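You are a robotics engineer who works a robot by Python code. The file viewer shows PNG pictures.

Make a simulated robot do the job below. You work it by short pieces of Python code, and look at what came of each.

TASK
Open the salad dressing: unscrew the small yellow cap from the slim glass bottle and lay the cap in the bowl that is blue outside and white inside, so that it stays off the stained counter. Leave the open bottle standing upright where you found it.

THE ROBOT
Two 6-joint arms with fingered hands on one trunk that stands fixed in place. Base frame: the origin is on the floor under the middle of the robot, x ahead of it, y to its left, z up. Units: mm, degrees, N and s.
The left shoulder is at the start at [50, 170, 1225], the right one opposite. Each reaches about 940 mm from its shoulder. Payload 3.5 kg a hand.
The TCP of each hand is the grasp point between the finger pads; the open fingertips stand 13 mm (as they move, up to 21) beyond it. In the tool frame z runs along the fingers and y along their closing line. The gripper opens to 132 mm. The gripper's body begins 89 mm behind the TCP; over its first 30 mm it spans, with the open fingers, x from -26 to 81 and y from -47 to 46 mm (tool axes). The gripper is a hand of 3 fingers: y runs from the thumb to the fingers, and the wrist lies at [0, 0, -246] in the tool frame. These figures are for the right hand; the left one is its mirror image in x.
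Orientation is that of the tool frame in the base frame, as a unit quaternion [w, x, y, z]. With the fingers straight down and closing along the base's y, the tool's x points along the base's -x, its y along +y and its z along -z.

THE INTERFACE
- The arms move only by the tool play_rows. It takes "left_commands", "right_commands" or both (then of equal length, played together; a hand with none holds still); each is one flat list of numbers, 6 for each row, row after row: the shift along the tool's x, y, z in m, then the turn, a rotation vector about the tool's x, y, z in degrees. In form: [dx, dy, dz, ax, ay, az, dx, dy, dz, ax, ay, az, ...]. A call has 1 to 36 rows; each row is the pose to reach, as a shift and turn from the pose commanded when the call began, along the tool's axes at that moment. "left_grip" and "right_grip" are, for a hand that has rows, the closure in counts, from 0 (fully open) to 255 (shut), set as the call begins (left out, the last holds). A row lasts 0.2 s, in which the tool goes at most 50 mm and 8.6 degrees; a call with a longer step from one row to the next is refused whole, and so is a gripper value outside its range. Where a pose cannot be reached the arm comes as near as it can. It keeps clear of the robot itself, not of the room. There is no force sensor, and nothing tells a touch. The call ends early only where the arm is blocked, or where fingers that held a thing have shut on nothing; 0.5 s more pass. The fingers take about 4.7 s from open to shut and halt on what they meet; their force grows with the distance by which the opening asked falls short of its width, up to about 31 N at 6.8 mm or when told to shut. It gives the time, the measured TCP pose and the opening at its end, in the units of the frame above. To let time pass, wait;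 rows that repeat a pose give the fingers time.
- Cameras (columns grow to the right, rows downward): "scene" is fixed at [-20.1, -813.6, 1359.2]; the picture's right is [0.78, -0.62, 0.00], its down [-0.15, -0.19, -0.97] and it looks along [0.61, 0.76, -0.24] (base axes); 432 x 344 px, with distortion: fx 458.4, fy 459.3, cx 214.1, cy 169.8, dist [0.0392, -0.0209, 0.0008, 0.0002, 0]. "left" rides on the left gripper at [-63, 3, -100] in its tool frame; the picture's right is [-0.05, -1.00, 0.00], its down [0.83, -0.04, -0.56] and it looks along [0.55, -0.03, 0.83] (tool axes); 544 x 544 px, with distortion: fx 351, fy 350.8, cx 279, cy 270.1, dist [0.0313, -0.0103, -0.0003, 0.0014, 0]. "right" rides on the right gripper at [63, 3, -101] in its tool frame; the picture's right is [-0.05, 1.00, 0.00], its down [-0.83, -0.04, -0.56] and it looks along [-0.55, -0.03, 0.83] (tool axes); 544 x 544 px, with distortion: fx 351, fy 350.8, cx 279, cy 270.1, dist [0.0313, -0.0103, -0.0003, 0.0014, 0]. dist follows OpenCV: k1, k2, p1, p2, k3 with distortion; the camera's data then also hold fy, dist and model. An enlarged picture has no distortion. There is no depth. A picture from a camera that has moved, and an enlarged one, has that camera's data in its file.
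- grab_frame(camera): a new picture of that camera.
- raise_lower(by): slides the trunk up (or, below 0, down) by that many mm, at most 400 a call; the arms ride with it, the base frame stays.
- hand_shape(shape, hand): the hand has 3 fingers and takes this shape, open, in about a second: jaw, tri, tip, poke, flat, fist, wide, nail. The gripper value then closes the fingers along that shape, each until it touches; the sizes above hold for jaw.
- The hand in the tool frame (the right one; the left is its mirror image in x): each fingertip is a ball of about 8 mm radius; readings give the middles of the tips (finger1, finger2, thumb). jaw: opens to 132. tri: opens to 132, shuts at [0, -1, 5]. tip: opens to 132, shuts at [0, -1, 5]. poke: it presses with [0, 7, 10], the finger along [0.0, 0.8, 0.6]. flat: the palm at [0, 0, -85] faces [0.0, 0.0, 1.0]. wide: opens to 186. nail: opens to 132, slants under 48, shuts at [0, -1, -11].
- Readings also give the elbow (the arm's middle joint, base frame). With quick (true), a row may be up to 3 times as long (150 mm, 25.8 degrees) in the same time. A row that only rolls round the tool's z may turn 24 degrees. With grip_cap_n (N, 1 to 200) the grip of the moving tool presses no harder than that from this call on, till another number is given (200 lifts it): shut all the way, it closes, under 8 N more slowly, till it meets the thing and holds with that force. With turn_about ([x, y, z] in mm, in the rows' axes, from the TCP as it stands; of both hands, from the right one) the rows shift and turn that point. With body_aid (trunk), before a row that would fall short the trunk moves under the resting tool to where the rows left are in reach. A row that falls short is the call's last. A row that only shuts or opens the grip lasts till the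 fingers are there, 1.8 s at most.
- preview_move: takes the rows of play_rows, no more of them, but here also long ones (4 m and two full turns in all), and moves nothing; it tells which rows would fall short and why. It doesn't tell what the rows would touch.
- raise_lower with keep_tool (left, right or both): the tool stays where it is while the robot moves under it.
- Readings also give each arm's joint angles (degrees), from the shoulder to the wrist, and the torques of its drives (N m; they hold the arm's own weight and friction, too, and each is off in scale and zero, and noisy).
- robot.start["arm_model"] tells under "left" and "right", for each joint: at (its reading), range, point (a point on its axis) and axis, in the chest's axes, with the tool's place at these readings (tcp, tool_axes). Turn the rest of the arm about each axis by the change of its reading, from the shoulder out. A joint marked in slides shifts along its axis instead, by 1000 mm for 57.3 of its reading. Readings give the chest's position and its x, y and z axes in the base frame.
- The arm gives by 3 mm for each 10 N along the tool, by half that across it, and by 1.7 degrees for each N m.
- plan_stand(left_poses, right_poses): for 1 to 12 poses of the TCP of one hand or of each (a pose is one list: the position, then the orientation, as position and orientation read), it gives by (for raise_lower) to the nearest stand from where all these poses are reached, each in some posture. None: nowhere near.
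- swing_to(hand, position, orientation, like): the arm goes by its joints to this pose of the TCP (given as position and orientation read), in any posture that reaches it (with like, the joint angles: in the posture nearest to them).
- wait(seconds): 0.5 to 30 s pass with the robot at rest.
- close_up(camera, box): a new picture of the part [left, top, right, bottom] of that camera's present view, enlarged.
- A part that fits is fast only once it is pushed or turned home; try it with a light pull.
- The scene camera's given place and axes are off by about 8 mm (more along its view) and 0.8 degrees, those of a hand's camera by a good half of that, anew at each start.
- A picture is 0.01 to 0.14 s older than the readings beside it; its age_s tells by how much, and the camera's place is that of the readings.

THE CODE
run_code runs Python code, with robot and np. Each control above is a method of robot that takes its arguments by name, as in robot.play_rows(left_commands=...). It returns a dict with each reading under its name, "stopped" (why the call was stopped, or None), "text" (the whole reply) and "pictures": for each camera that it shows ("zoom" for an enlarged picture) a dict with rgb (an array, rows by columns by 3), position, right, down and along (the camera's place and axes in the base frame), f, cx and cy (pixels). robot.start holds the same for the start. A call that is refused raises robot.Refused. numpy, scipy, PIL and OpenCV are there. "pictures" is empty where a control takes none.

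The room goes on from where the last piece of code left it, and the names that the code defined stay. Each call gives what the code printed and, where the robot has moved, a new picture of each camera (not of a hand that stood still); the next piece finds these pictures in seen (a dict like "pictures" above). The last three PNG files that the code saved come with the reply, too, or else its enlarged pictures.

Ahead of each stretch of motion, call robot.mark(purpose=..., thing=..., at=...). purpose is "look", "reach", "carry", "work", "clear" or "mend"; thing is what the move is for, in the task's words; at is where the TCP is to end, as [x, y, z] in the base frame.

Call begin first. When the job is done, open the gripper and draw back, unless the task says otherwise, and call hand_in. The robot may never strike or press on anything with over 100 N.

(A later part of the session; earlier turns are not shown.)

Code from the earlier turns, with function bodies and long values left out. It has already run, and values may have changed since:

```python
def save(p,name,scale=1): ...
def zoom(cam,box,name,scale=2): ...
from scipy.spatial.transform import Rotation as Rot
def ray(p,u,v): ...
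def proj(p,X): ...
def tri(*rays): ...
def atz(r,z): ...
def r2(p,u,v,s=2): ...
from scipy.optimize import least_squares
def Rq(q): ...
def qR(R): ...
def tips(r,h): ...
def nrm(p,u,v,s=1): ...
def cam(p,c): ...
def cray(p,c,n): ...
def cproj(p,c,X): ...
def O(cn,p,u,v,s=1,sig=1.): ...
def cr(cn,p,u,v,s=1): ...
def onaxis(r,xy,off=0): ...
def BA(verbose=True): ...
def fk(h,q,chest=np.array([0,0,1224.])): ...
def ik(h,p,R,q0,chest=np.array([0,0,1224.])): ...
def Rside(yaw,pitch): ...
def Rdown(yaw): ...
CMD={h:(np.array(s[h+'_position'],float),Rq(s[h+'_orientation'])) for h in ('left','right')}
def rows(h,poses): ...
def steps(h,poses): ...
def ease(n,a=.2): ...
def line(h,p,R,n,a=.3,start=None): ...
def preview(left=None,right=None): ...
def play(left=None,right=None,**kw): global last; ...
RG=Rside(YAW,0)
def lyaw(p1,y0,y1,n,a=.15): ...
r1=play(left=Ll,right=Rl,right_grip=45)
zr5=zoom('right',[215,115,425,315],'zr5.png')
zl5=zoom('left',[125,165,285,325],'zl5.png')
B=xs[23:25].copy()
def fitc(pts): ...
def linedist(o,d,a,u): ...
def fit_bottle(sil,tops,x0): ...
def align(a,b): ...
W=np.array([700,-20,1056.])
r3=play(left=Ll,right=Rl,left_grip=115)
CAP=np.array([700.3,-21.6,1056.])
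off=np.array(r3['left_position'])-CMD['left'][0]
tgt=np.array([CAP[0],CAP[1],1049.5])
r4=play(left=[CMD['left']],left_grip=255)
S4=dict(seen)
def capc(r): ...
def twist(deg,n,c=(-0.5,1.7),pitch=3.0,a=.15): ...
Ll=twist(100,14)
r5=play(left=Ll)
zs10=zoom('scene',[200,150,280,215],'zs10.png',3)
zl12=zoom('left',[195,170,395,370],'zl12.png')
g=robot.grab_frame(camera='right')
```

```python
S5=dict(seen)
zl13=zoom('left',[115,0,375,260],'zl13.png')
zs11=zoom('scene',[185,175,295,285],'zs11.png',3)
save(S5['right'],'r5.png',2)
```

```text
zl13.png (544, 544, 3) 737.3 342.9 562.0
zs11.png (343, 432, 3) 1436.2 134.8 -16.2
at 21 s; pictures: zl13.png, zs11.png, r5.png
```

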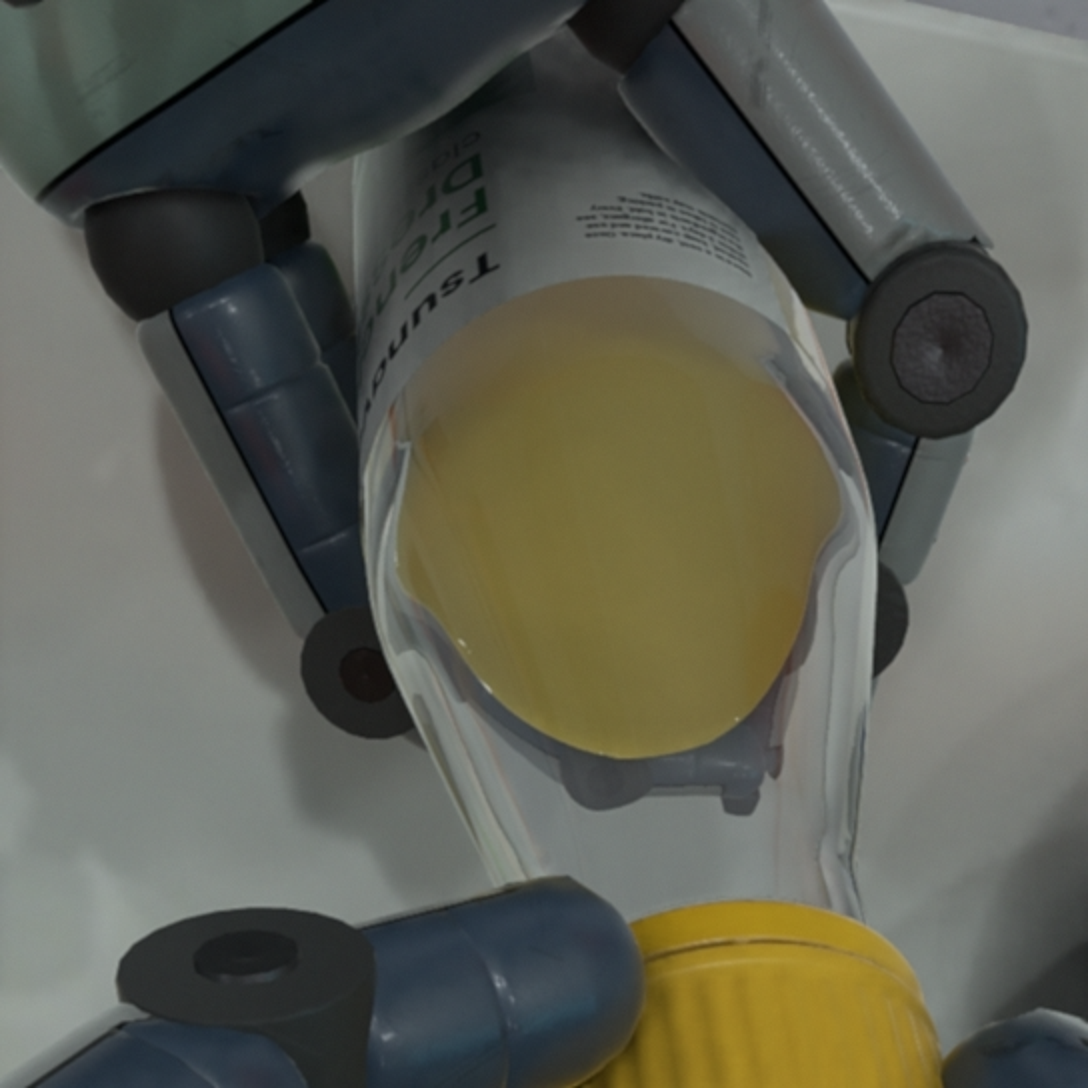

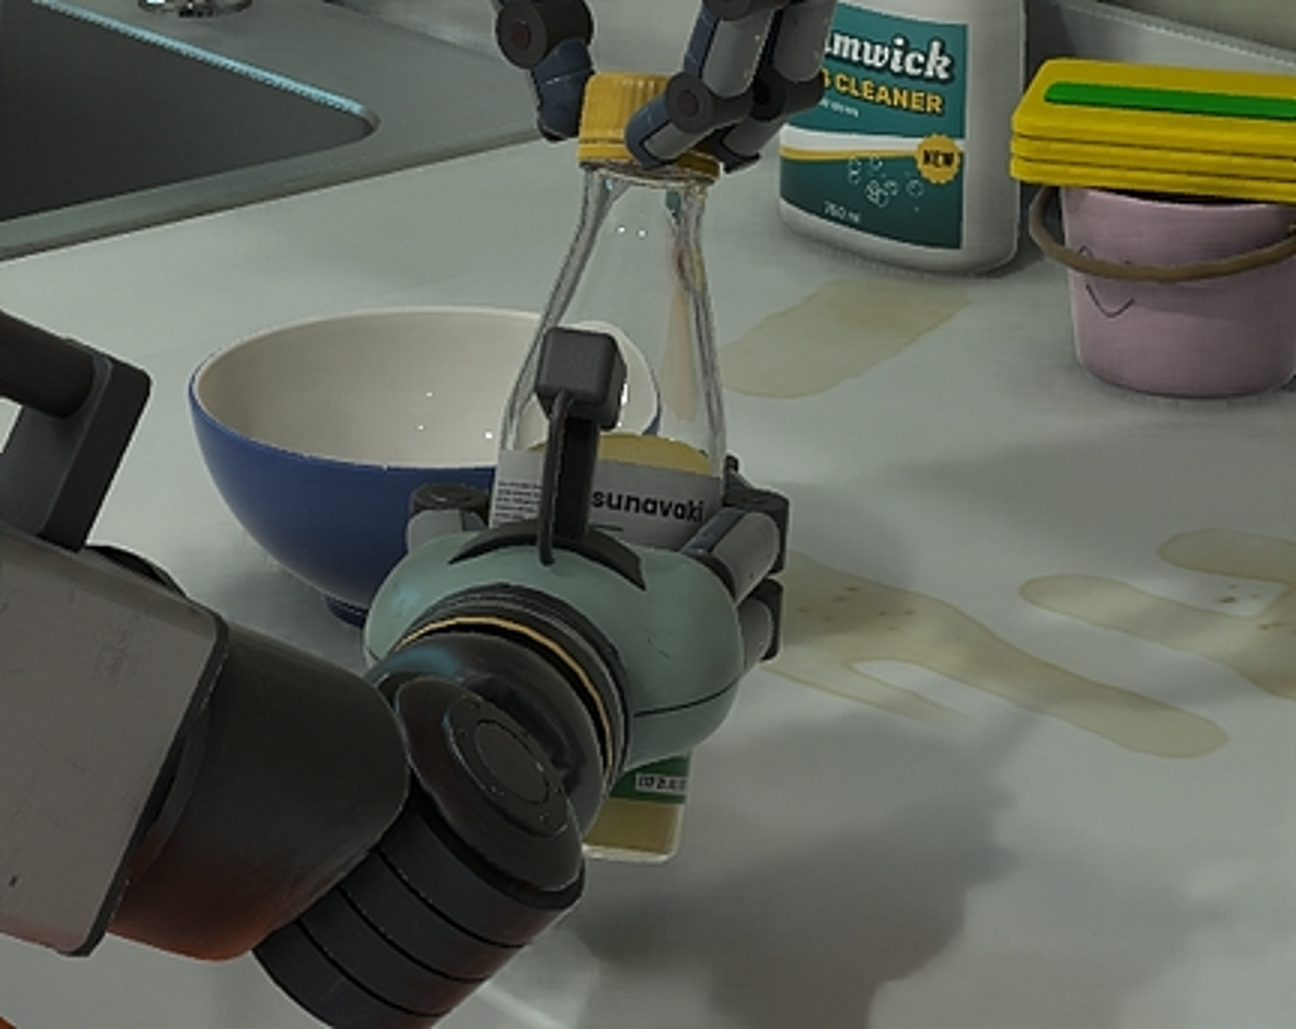

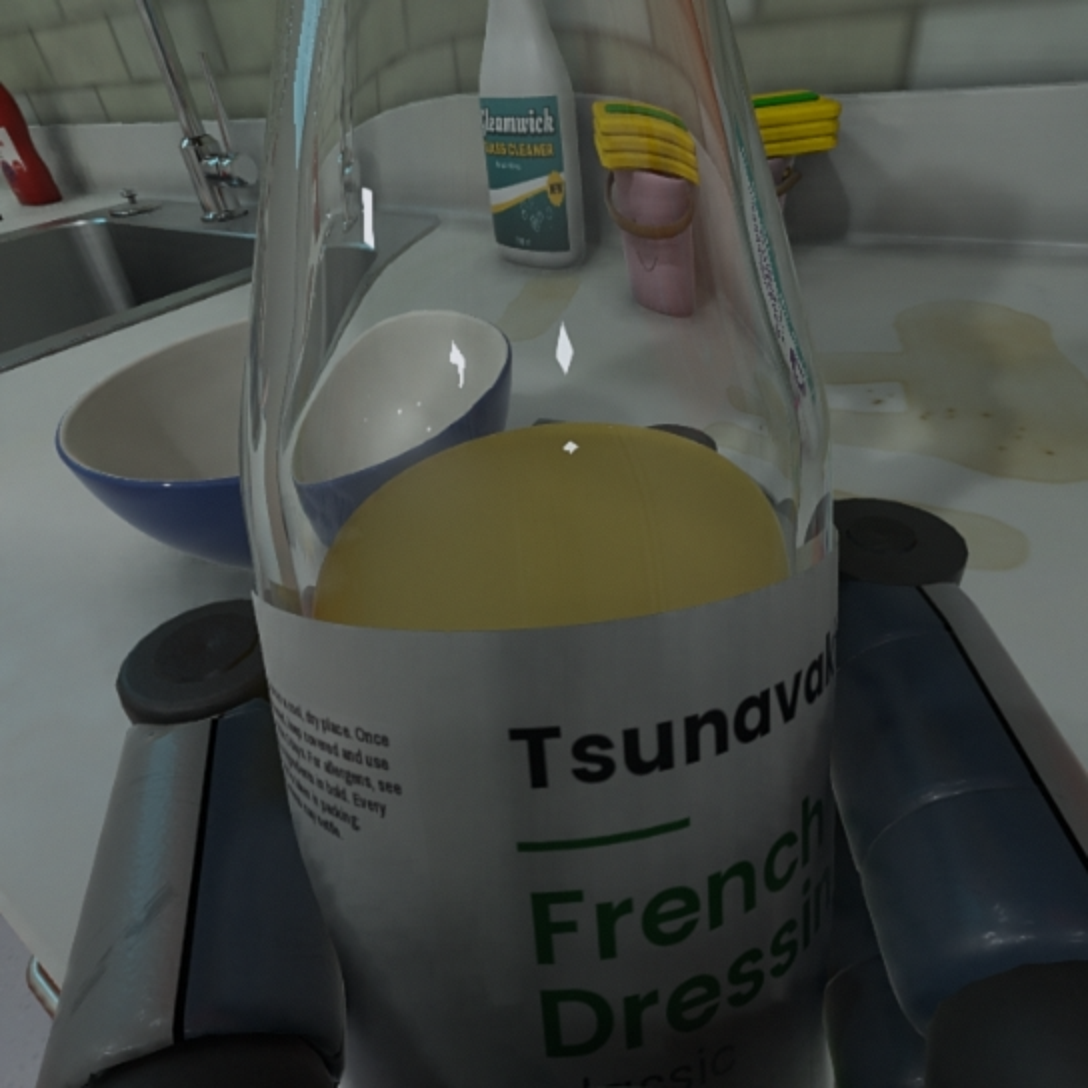

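```python
sil=[cr('right',S5['right'],u,v,2) for u,v in [(252,595),(290,800),(837,535),(836,660)]]+[cr('left',zl13,u,v,2) for u,v in [(354,170),(358,400),(795,295)]]+[cr('scene',zs11,u,v,3) for u,v in [(497,460),(680,845),(722,490)]]
T,U=fit_bottle(sil,[cr('scene',zs10,662,528,3),cr('left',zl12,540,722,2)],W)
Rm=Rq(r5['right_orientation']);pm=np.array(r5['right_position'])
Tt=Rm.T@(T-pm);Ut=Rm.T@U
print('tilt',np.degrees(np.arccos(U[2])),Tt,Ut,'base',T-195*U,'axis at hand plane',Tt-Ut*Tt[0]/Ut[0],Tt[0]/Ut[0])
print('lowest',(T-195*U)[2]-27*np.sqrt(1-U[2]**2))
def wrench(h,r):
    q=np.array(r[h+'_joint angles']);p,R,_=fk(h,q);J=[]
    for i in [0,1,3,4,5,6]:
        dq=q.copy();dq[i]+=.01;p2,R2,_=fk(h,dq);k=np.radians(.01)
        J.append(np.concatenate([(p2-p)/1000/k,Rot.from_matrix(R2@R.T).as_rotvec()/k]))
    return np.linalg.solve(np.array(J),np.array(r[h+'_joint torques'])[[0,1,3,4,5,6]])
for r in (r1,r3,r4,r5): print(wrench('left',r),wrench('right',r))
```

```text
top [ 703.82  -22.77 1057.2 ] lean deg [19.87 12.83] r 28.486362152135154 res 1.6398151349327725
tilt 22.43365939813571 [119.76  -5.48 -11.12] [ 0.94 -0.02  0.33] base [641.3  -63.13 876.96] axis at hand plane [  0.    -2.35 -53.57] 127.10048045612906
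lowest 866.6518312268452
[ 4.2  -0.79 19.38  0.05  1.01  0.06] [ 0.06  1.17 24.72 -2.86  4.19 -0.1 ]
[ 2.8  -0.73 19.13  0.03  0.67  0.01] [-0.88  1.53 27.4  -2.68  3.92 -0.33]
[-0.13  0.19 18.8   0.02  0.15  0.06] [ 0.04  1.2  25.96 -2.43  3.71 -0.65]
[ 5.82  0.8  17.23  1.1   0.61  0.52] [-4.5  -2.78 29.94 -2.7   3.66 -0.66]
at 21 s; pictures: none, as the robot has not moved
```

```python
piv=T-10*U
print(piv)
p0,R0=CMD['right'];rv=Rot.from_matrix(R0.T@RG).as_rotvec()
offR=np.array([0.7,0.2,1.5])
a0=np.array([0,-2.35,-53.6]);a1=np.array([0,-2.0,-55.])
c0=p0+offR+R0@a0
piv1=np.array([700.3,-23.5,piv[2]])
Ln=np.linalg.norm(c0-piv1)
Rl=[]
for t in ease(12,.3):
    R=R0@Rot.from_rotvec(rv*t).as_matrix();h=(c0-piv1)[:2]*(1-t)
    c=piv1+np.array([*h,-np.sqrt(Ln**2-h@h)])
    Rl.append((c-R@(a0+(a1-a0)*t)-offR,R))
print(Ln,Rl[0][0],Rl[-1][0],steps('right',Rl))
robot.mark(purpose='mend',thing='slim glass bottle: upright again, deep in the hand',at=[float(v) for v in Rl[-1][0]])
r6=play(right=Rl)
print(wrench('left',r6),wrench('right',r6),capc(r6))
zs12=zoom('scene',[185,175,295,285],'zs12.png',3)
zl14=zoom('left',[135,50,415,340],'zl14.png')
g=robot.grab_frame(camera='right');R6=g['pictures']['right'];save(R6,'r6.png',2)
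```

```text
[ 700.61  -24.84 1047.95]
117.21705780004204 [707.29 -21.6  936.23] [745.8    6.21 929.24] (np.float64(5.892554988672774), np.float64(0.416290239613671))
stopped: None
clock: 23.7
left_position: [700.0, -19.6, 1050.9]
left_orientation: [-0.003, 0.998, 0.066, 0.0]
left_finger_gap: 27.8
left_shape: jaw
left_fingertips: [[-12.1, 18.0, 5.5], [12.3, 25.5, 5.4], [0.5, -19.9, 3.3]]
left_joint angles: [-16.3, 96.1, 0.0, 14.9, -0.4, -96.3, -66.2]
left_joint torques: [-1.51, 12.54, 0.44, 2.37, 0.82, -0.09, 0.31]
left_elbow: [604.2, 9.0, 1288.5]
right_position: [746.4, 4.1, 930.4]
right_orientation: [-0.216, 0.672, 0.214, 0.676]
right_finger_gap: 5.8
right_shape: jaw
right_fingertips: [[12.8, -2.5, 0.6], [-11.3, -3.1, 0.3], [0.0, -7.6, 0.5]]
right_joint angles: [-3.7, 59.3, 0.0, 9.0, 130.0, -43.2, -48.8]
right_joint torques: [-1.45, 15.48, 0.7, -12.36, 0.55, -1.17, -0.11]
right_elbow: [458.9, -145.9, 980.9]
right joints allow a turn about the tool's z of: [220.0, -120.0]
trunk travel left (down, up): [-710.0, 0.0]
chest position: [0.1, 0.4, 1224.5]
chest axes: [[1.0, 0.0, -0.0006], [0.0, 1.0, 0.0002], [0.0006, -0.0002, 1.0]]
[-0.39 -2.7  18.71 -0.17  0.22  0.31] [ 1.7   2.88 27.4  -3.13  4.23 -0.26] [ 5.71  3.5  14.97]
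zs12.png (343, 432, 3) 1436.2 134.8 -16.2
zl14.png (544, 544, 3) 663.8 279.8 411.7
at 24 s; pictures: scene, right, left, zs12.png, zl14.png, r6.png
```

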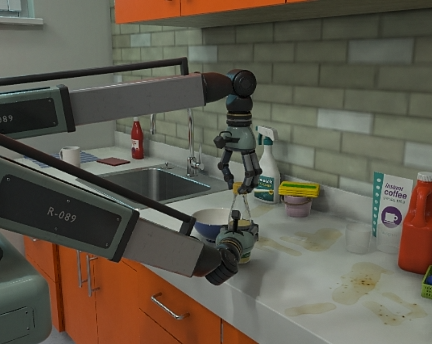

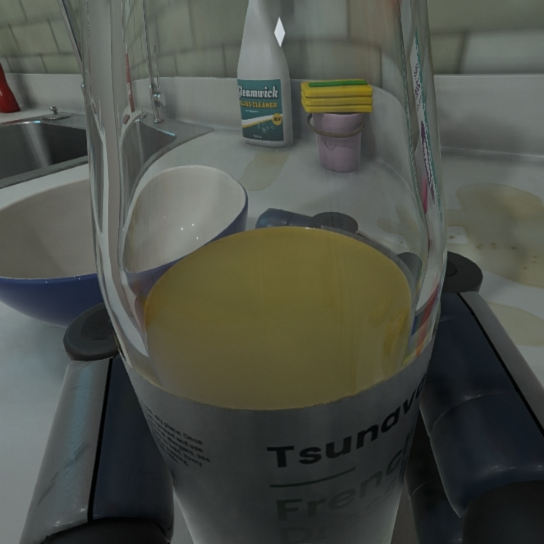

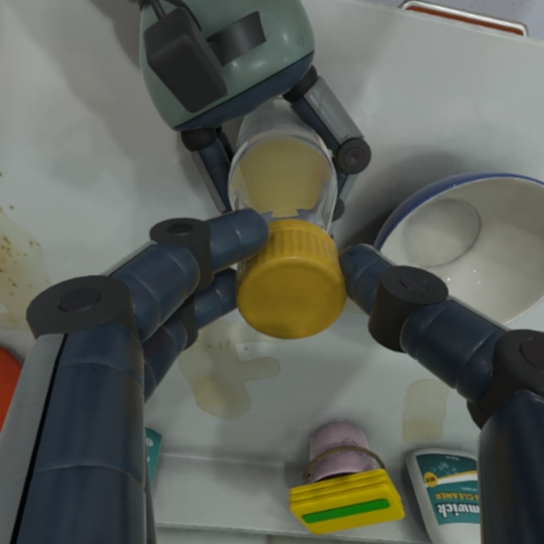

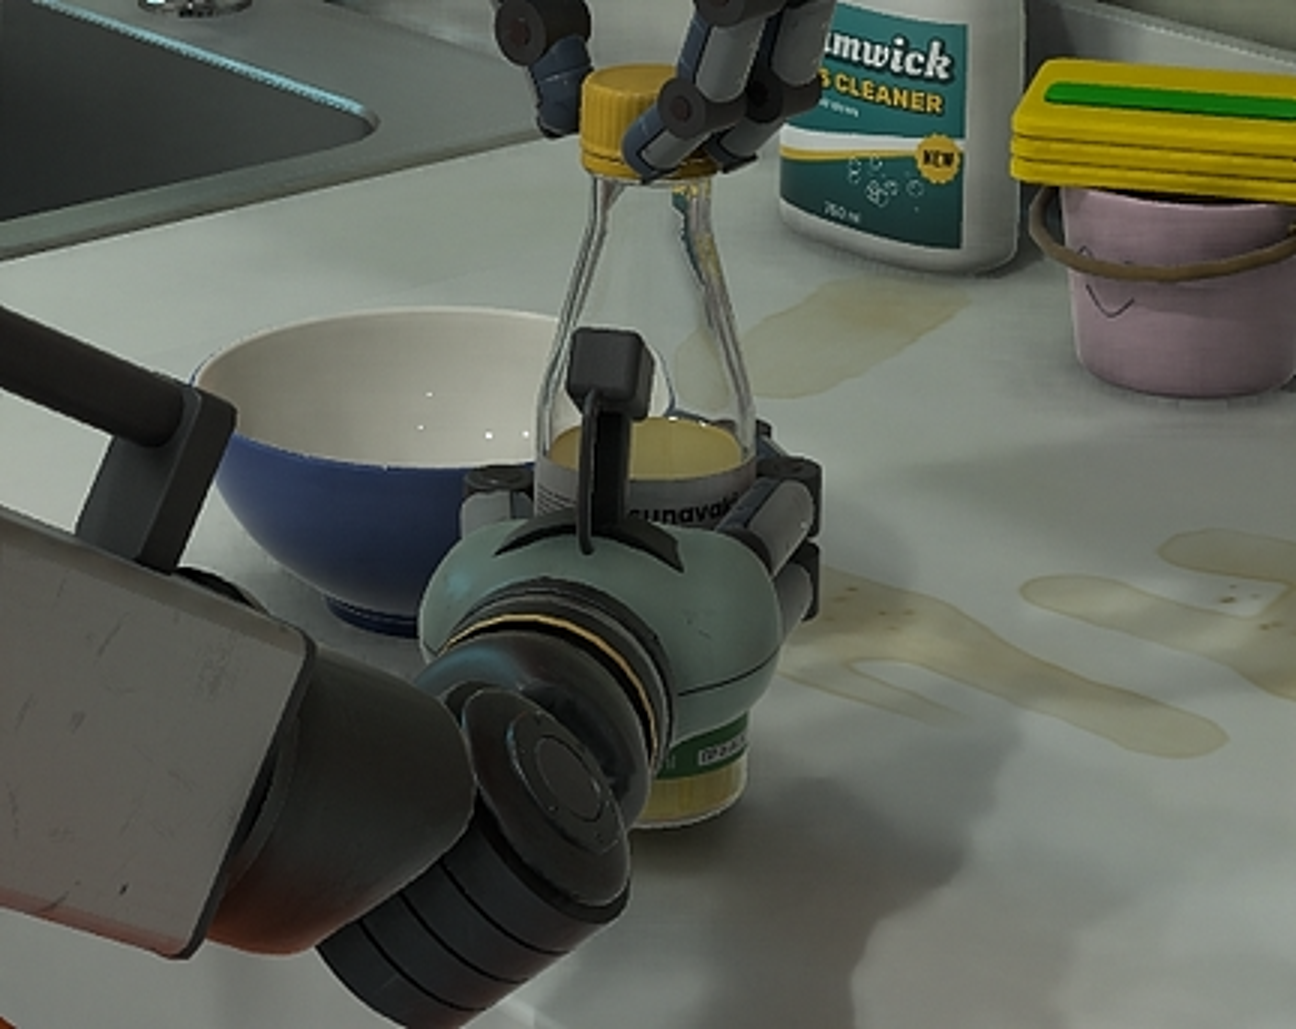

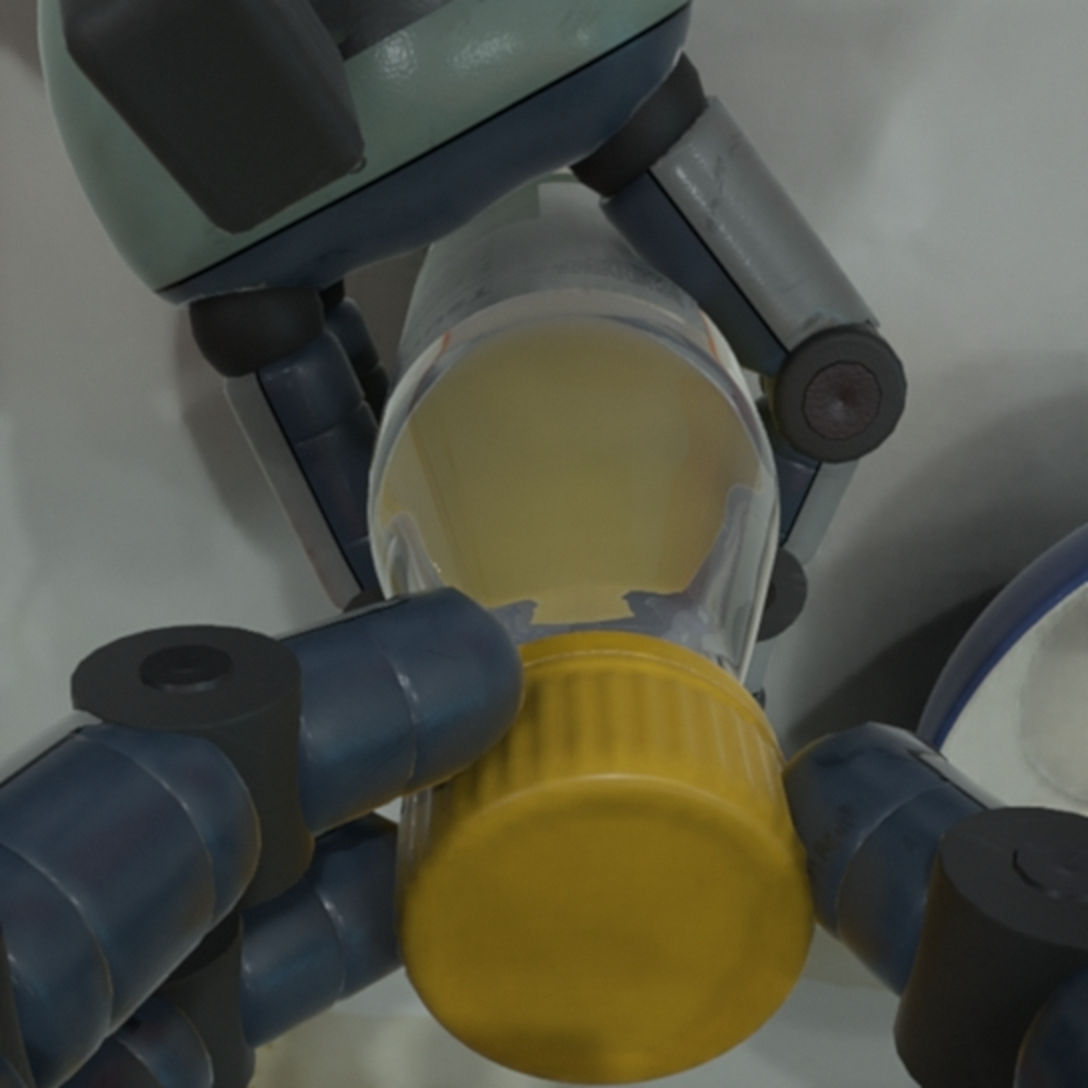

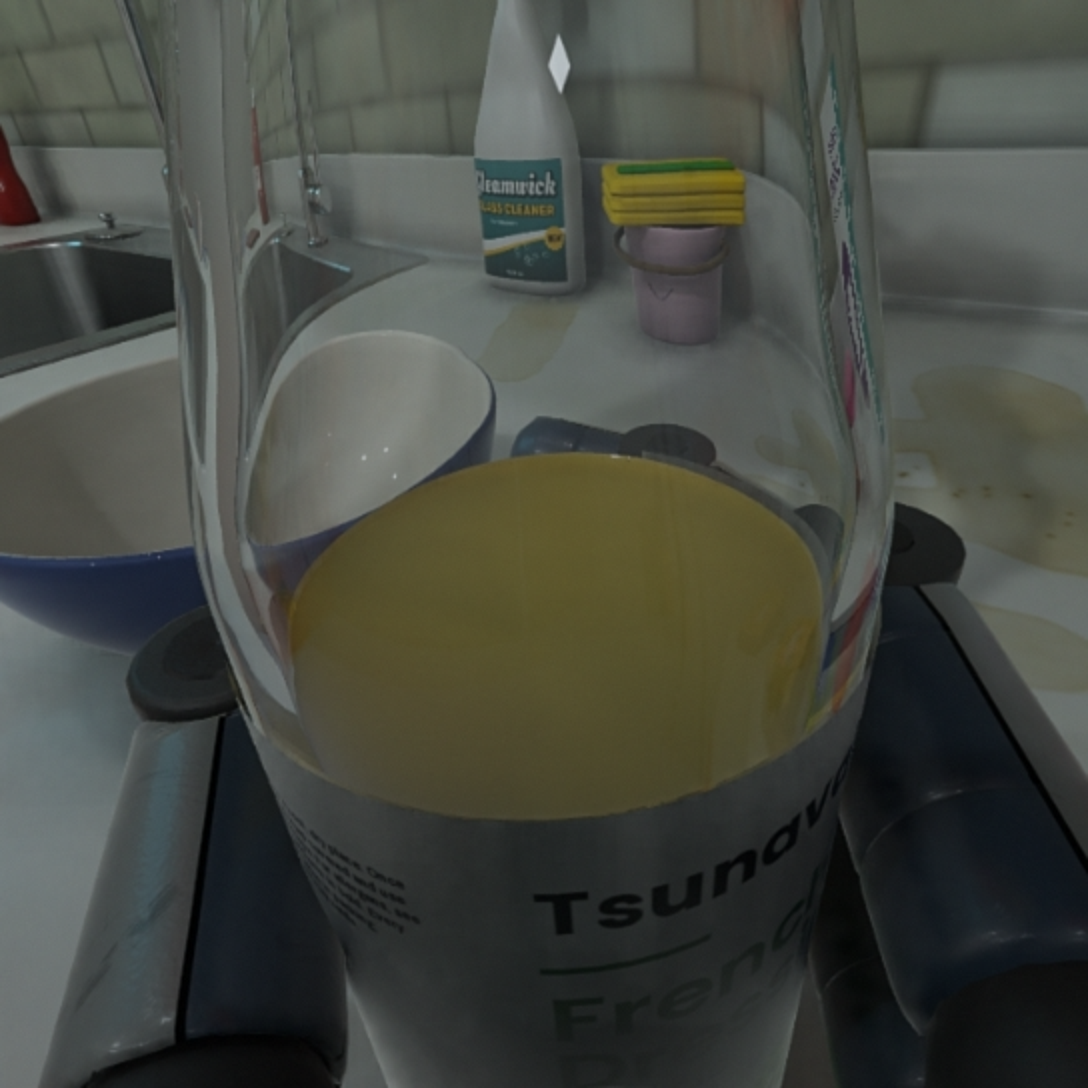

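```python
sil=[cr('right',R6,u,v,2) for u,v in [(245,722),(384,1080),(868,680),(785,1080)]]+[cr('left',zl14,u,v,2) for u,v in [(425,255),(400,350),(735,355)]]+[cr('scene',zs12,u,v,3) for u,v in [(535,470),(748,770),(756,465)]]
T,U=fit_bottle(sil,[cr('scene',zs12,651,81,3),cr('left',zl14,608,928,2)],W)
def hitcyl(r,a,u,rad=29):
    o,d=r;e=o-a;e=e-(e@u)*u;dd=d-(d@u)*u;A=dd@dd;Bq=e@dd;t=(-Bq-np.sqrt(Bq*Bq-A*(e@e-rad*rad)))/A;X=o+t*d;v=e+t*dd
    return np.degrees(np.arctan2(v[1],v[0]))%360,(X-a)@u
print('T letter at first',hitcyl(cr('left',zl5,608,345,2),np.array([*B,1046.3]),np.array([0,0,1.])),'now',hitcyl(cr('right',R6,567,912,2),T,U))
for h in ('left','right'):
    Rm=Rq(r6[h+'_orientation']);pm=np.array(r6[h+'_position']);print(h,Rm.T@(T-pm),Rm.T@U)
```

```text
top [ 704.24  -21.04 1056.61] lean deg [1.39 1.26] r 28.92179131491248 res 1.9663434849981463
T letter at first (np.float64(137.07864449134112), np.float64(-107.56297581726926)) now (np.float64(217.04292430913387), np.float64(-106.52359874853583))
left [ 4.01  1.95 -5.72] [ 0.03 -0.02 -1.  ]
right [126.51  -4.04 -48.14] [ 1.   -0.    0.04]
at 24 s; pictures: none, as the robot has not moved
```

```python
robot.mark(purpose='mend',thing='slim glass bottle: turn it back and clamp it deep in the hand',at=[750,7,930])
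r=play(right=[CMD['right']],right_grip=208)
Ll=twist(-100,14,c=(4,2),pitch=0)
Rl=line('right',CMD['right'][0]+[3.5,2,0],None,14)
r=play(left=Ll,right=Rl)
r7=play(right=[CMD['right']],right_grip=255)
print(wrench('left',r7),wrench('right',r7),capc(r7))
zs13=zoom('scene',[185,175,295,285],'zs13.png',3)
zl15=zoom('left',[135,50,415,350],'zl15.png')
g=robot.grab_frame(camera='right');R7=g['pictures']['right'];save(R7,'r7.png',2)
```

```text
stopped: None
clock: 25.1
left_position: [699.7, -18.9, 1049.2]
left_orientation: [-0.002, 0.998, 0.068, 0.0]
left_finger_gap: 27.8
left_shape: jaw
left_fingertips: [[-11.1, 19.6, 4.7], [11.3, 25.3, 4.5], [0.5, -19.9, 3.3]]
left_joint angles: [-16.3, 96.0, 0.0, 14.9, -0.1, -96.2, -65.8]
left_joint torques: [0.03, 14.75, 0.53, 3.92, 0.07, 0.0, 0.02]
left_elbow: [602.6, 8.2, 1285.9]
right_position: [746.8, 5.2, 929.5]
right_orientation: [-0.213, 0.674, 0.213, 0.674]
right_finger_gap: 29.8
right_shape: jaw
right_fingertips: [[11.4, 21.3, 4.5], [-11.5, 21.9, 5.1], [-0.2, -25.6, 5.4]]
right_joint angles: [-3.9, 59.3, 0.0, 9.0, 130.3, -42.6, -49.1]
right_joint torques: [-0.46, 12.21, 0.8, -12.06, 0.56, -0.87, 0.0]
right_elbow: [458.5, -143.2, 979.9]
right joints allow a turn about the tool's z of: [220.0, -120.0]
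trunk travel left (down, up): [-710.0, 0.0]
chest position: [0.1, 0.4, 1224.5]
chest axes: [[1.0, 0.0, -0.0006], [0.0, 1.0, 0.0002], [0.0006, -0.0002, 1.0]]
stopped: None
clock: 28.6
left_position: [707.2, -17.4, 1050.5]
left_orientation: [0.0, -0.693, 0.721, -0.003]
left_finger_gap: 28.3
left_shape: jaw
left_fingertips: [[-12.0, 17.8, 5.3], [11.3, 25.3, 4.5], [0.5, -19.9, 3.3]]
left_joint angles: [-15.9, 96.1, 0.0, 15.2, 0.1, -95.8, -166.3]
left_joint torques: [0.39, 14.06, 0.39, 3.41, -0.11, -0.07, 0.04]
left_elbow: [607.4, 10.6, 1287.4]
right_position: [750.8, 5.2, 929.8]
right_orientation: [-0.212, 0.674, 0.212, 0.675]
right_finger_gap: 29.1
right_shape: jaw
right_fingertips: [[11.4, 21.3, 4.5], [-11.9, 20.7, 5.1], [-0.2, -24.8, 4.2]]
right_joint angles: [-4.1, 59.5, 0.0, 9.1, 130.5, -42.3, -49.1]
right_joint torques: [-0.06, 12.86, 0.87, -11.84, 0.55, -0.81, 0.07]
right_elbow: [462.4, -139.6, 981.7]
left joints allow a turn about the tool's z of: [0.0, -330.0]
right joints allow a turn about the tool's z of: [220.0, -120.0]
trunk travel left (down, up): [-710.0, 0.0]
chest position: [0.1, 0.4, 1224.5]
chest axes: [[1.0, 0.0, -0.0006], [0.0, 1.0, 0.0001], [0.0006, -0.0001, 1.0]]
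stopped: None
clock: 30.5
left_position: [707.4, -17.0, 1050.2]
left_orientation: [0.0, -0.694, 0.72, 0.0]
left_finger_gap: 28.1
left_shape: jaw
left_fingertips: [[-12.0, 17.8, 5.3], [11.3, 25.3, 4.5], [-0.1, -21.4, 2.9]]
left_joint angles: [-15.9, 96.1, 0.0, 15.2, -0.1, -96.0, -166.3]
left_joint torques: [0.28, 14.08, 0.59, 2.25, -0.05, -0.25, 0.07]
left_elbow: [610.0, 11.9, 1287.1]
right_position: [750.6, 5.2, 929.7]
right_orientation: [-0.213, 0.674, 0.213, 0.674]
right_finger_gap: 9.4
right_shape: jaw
right_fingertips: [[12.2, -3.0, -0.6], [-12.0, -2.9, -0.2], [-0.5, -9.4, -2.4]]
right_joint angles: [-4.1, 59.5, 0.0, 9.1, 130.4, -42.4, -49.0]
right_joint torques: [0.17, 12.97, 0.84, -11.42, 0.69, -0.81, 0.04]
right_elbow: [462.0, -138.8, 980.8]
right joints allow a turn about the tool's z of: [220.0, -120.0]
trunk travel left (down, up): [-710.0, 0.0]
chest position: [0.1, 0.4, 1224.5]
chest axes: [[1.0, 0.0, -0.0006], [0.0, 1.0, 0.0001], [0.0006, -0.0001, 1.0]]
[ 0.09  0.29 21.03  0.04  0.26  0.07] [ 0.59  0.12 23.53 -2.57  3.74 -0.15] [ 5.81  2.41 15.54]
zs13.png (343, 432, 3) 1436.2 134.8 -16.2
zl15.png (544, 544, 3) 641.5 279.6 398.0
at 31 s; pictures: scene, right, left, zs13.png, zl15.png, r7.png
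```

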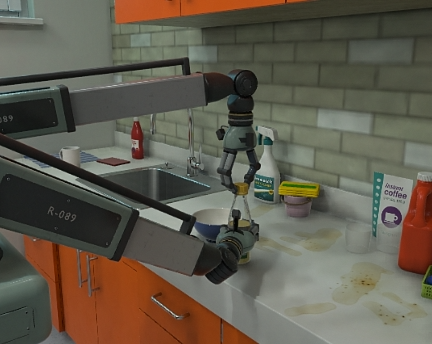

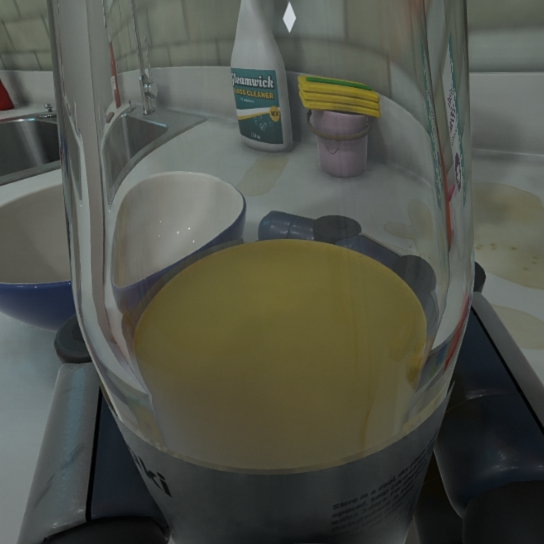

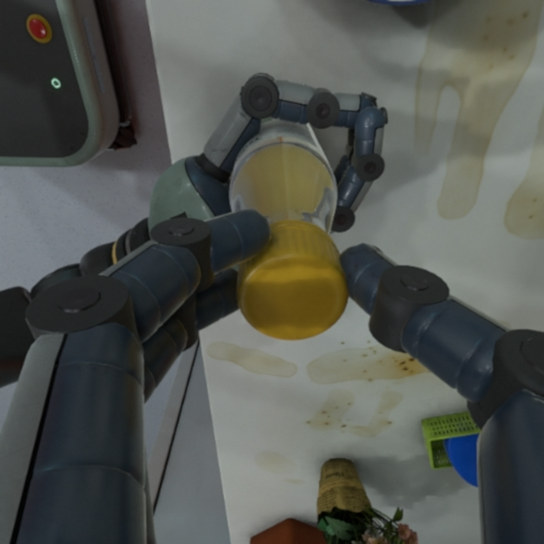

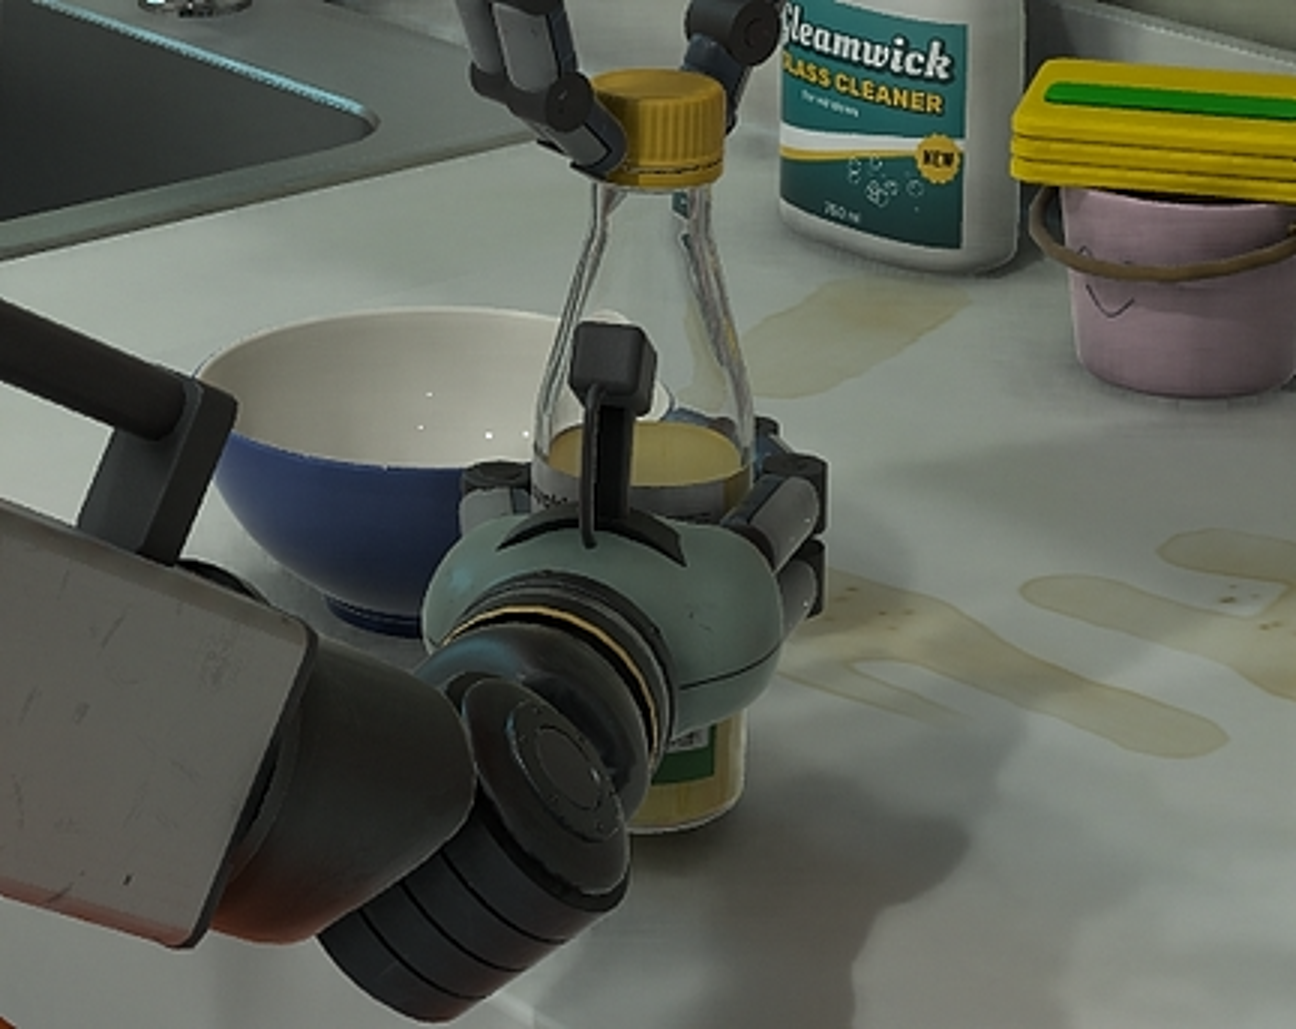

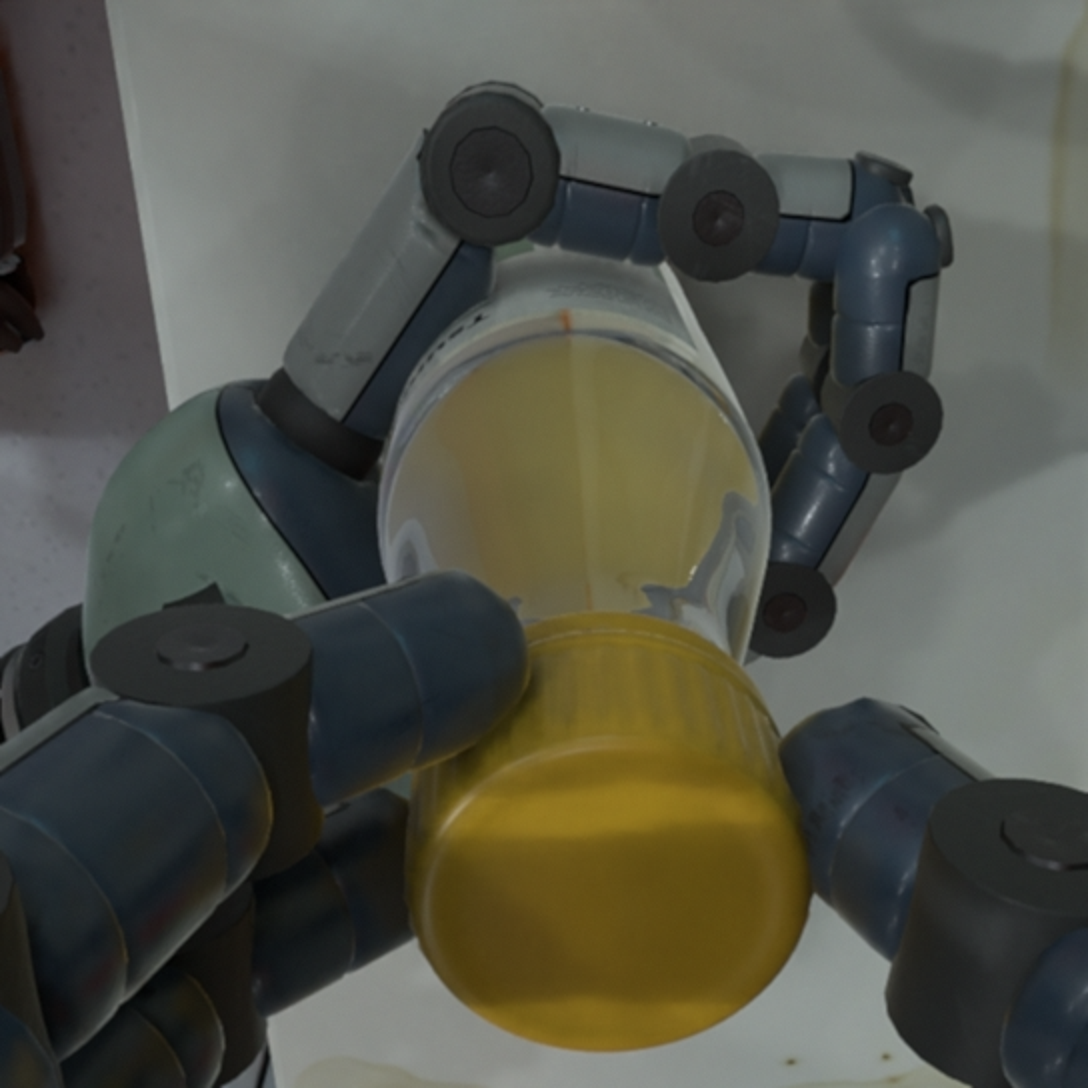

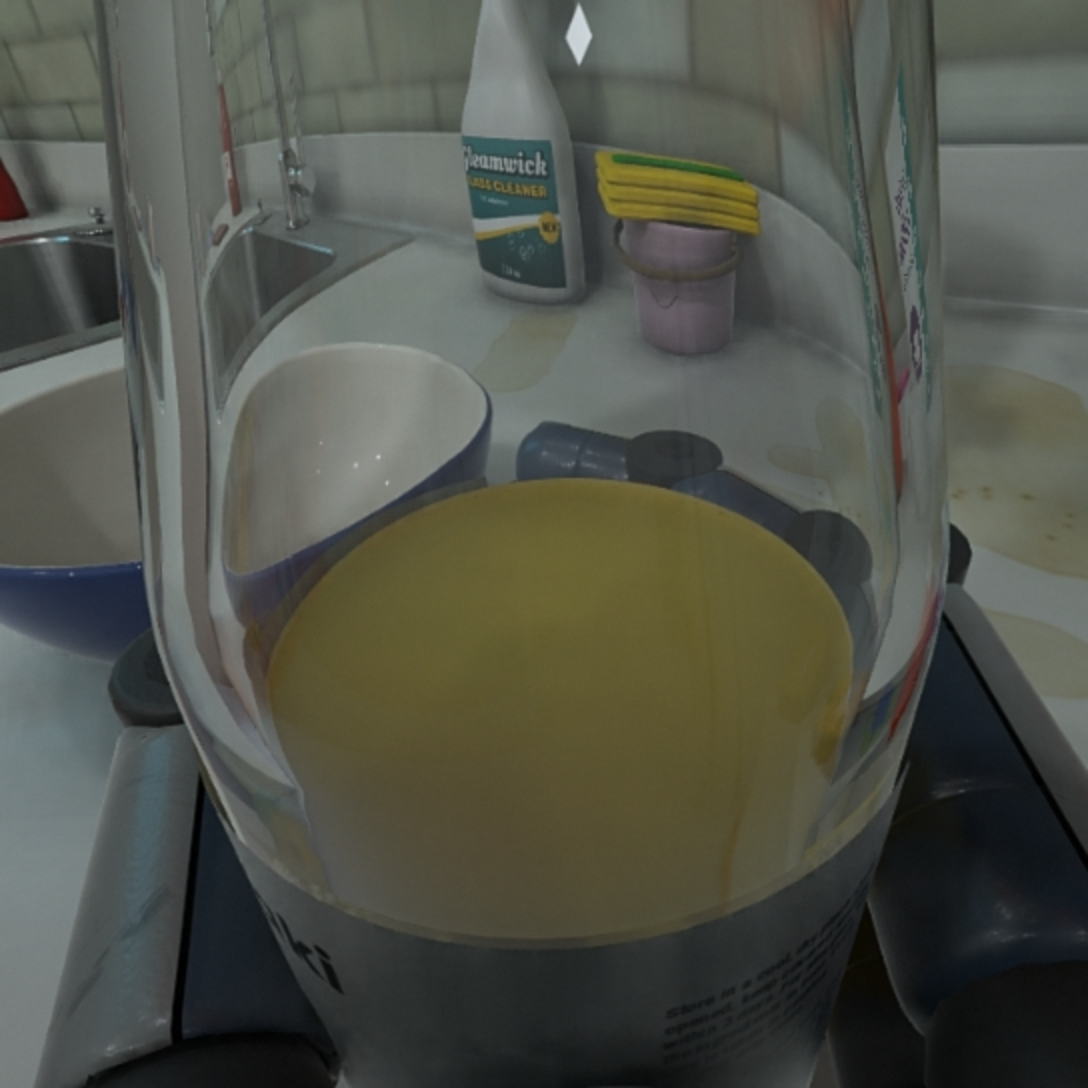

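```python
sil=[cr('right',R7,u,v,2) for u,v in [(228,840),(325,1025),(897,800),(832,1010)]]+[cr('left',zl15,u,v,2) for u,v in [(672,268),(730,385)]]+[cr('scene',zs13,u,v,3) for u,v in [(531,465),(745,780),(754,470)]]
T,U=fit_bottle(sil,[cr('scene',zs13,655,86,3),cr('left',zl15,607,895,2)],W)
print('i first',hitcyl(cr('right',zr5,281,365,2),np.array([*B,1046.3]),np.array([0,0,1.])),'now',hitcyl(cr('right',R7,333,977,2),T,U))
for h in ('left','right'):
    Rm=Rq(r7[h+'_orientation']);pm=np.array(r7[h+'_position']);print(h,Rm.T@(T-pm),Rm.T@U)
```

```text
top [ 703.61  -22.67 1055.02] lean deg [1.48 0.97] r 29.29453725847873 res 3.802482625135658
i first (np.float64(201.7086904772048), np.float64(-108.07985238543188)) now (np.float64(186.5105621324619), np.float64(-107.57383730110364))
left [ 5.81  3.58 -4.82] [-0.02 -0.03 -1.  ]
right [125.32  -4.19 -54.48] [1.   0.   0.03]
at 31 s; pictures: none, as the robot has not moved
```

```python
robot.mark(purpose='work',thing='unscrew the small yellow cap',at=[704,-20,1052])
Ll=twist(60,10,c=(5,2.4),a=.2);print(steps('left',Ll))
r8=play(left=Ll)
def look(tag,r):
    print(wrench('left',r),wrench('right',r),capc(r))
    a=zoom('scene',[200,160,280,225],f's{tag}.png',3)
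    b=zoom('left',[135,50,415,350],f'l{tag}.png')
    c=robot.grab_frame(camera='right')['pictures']['right'];save(c,f'r{tag}.png',2)
    return a,b,c
V8=look(8,r8)
```

```text
(np.float64(0.7281609563024138), np.float64(7.500000000000009))
stopped: stopped in row 10 (left hand): the held thing left the tool; the commanded pose is now the measured one
clock: 33.1
left_position: [701.4, -17.0, 1051.1]
left_orientation: [0.0, 0.961, -0.277, -0.003]
left_finger_gap: 0.7
left_shape: jaw
left_fingertips: [[-12.5, 4.2, 4.5], [11.7, 12.8, 4.8], [0.2, -3.1, 1.0]]
left_joint angles: [-16.1, 96.2, 0.0, 15.0, -0.2, -96.4, -105.9]
left_joint torques: [-0.04, 12.24, 0.56, 6.97, 0.22, 0.44, -0.01]
left_elbow: [605.3, 11.2, 1286.9]
right_position: [750.8, 6.7, 929.1]
right_orientation: [-0.216, 0.673, 0.211, 0.675]
right_finger_gap: 8.9
right_shape: jaw
right_fingertips: [[12.2, -3.0, -0.6], [-12.1, -4.7, 0.0], [0.8, -8.3, -1.8]]
right_joint angles: [-4.0, 59.4, 0.0, 9.2, 130.4, -42.7, -48.8]
right_joint torques: [-1.2, 15.5, 0.75, -16.2, 0.5, -1.9, -0.15]
right_elbow: [465.0, -141.6, 980.9]
left joints allow a turn about the tool's z of: [60.0, -270.0]
trunk travel left (down, up): [-710.0, 0.0]
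chest position: [0.1, 0.4, 1224.5]
chest axes: [[1.0, 0.0, -0.0006], [0.0, 1.0, 0.0002], [0.0006, -0.0002, 1.0]]
stopped in row 10 (left hand): the held thing left the tool; the commanded pose is now the measured one
[ 4.85 -1.44 17.96  0.01  0.82 -0.01] [-2.04  1.13 28.54 -3.    4.01  0.05] [-1.26 10.92  5.1 ]
s8.png (343, 432, 3) 2425.8 79.0 51.8
l8.png (544, 544, 3) 641.5 279.6 398.0
at 33 s; pictures: scene, right, left, s8.png, l8.png, r8.png
```

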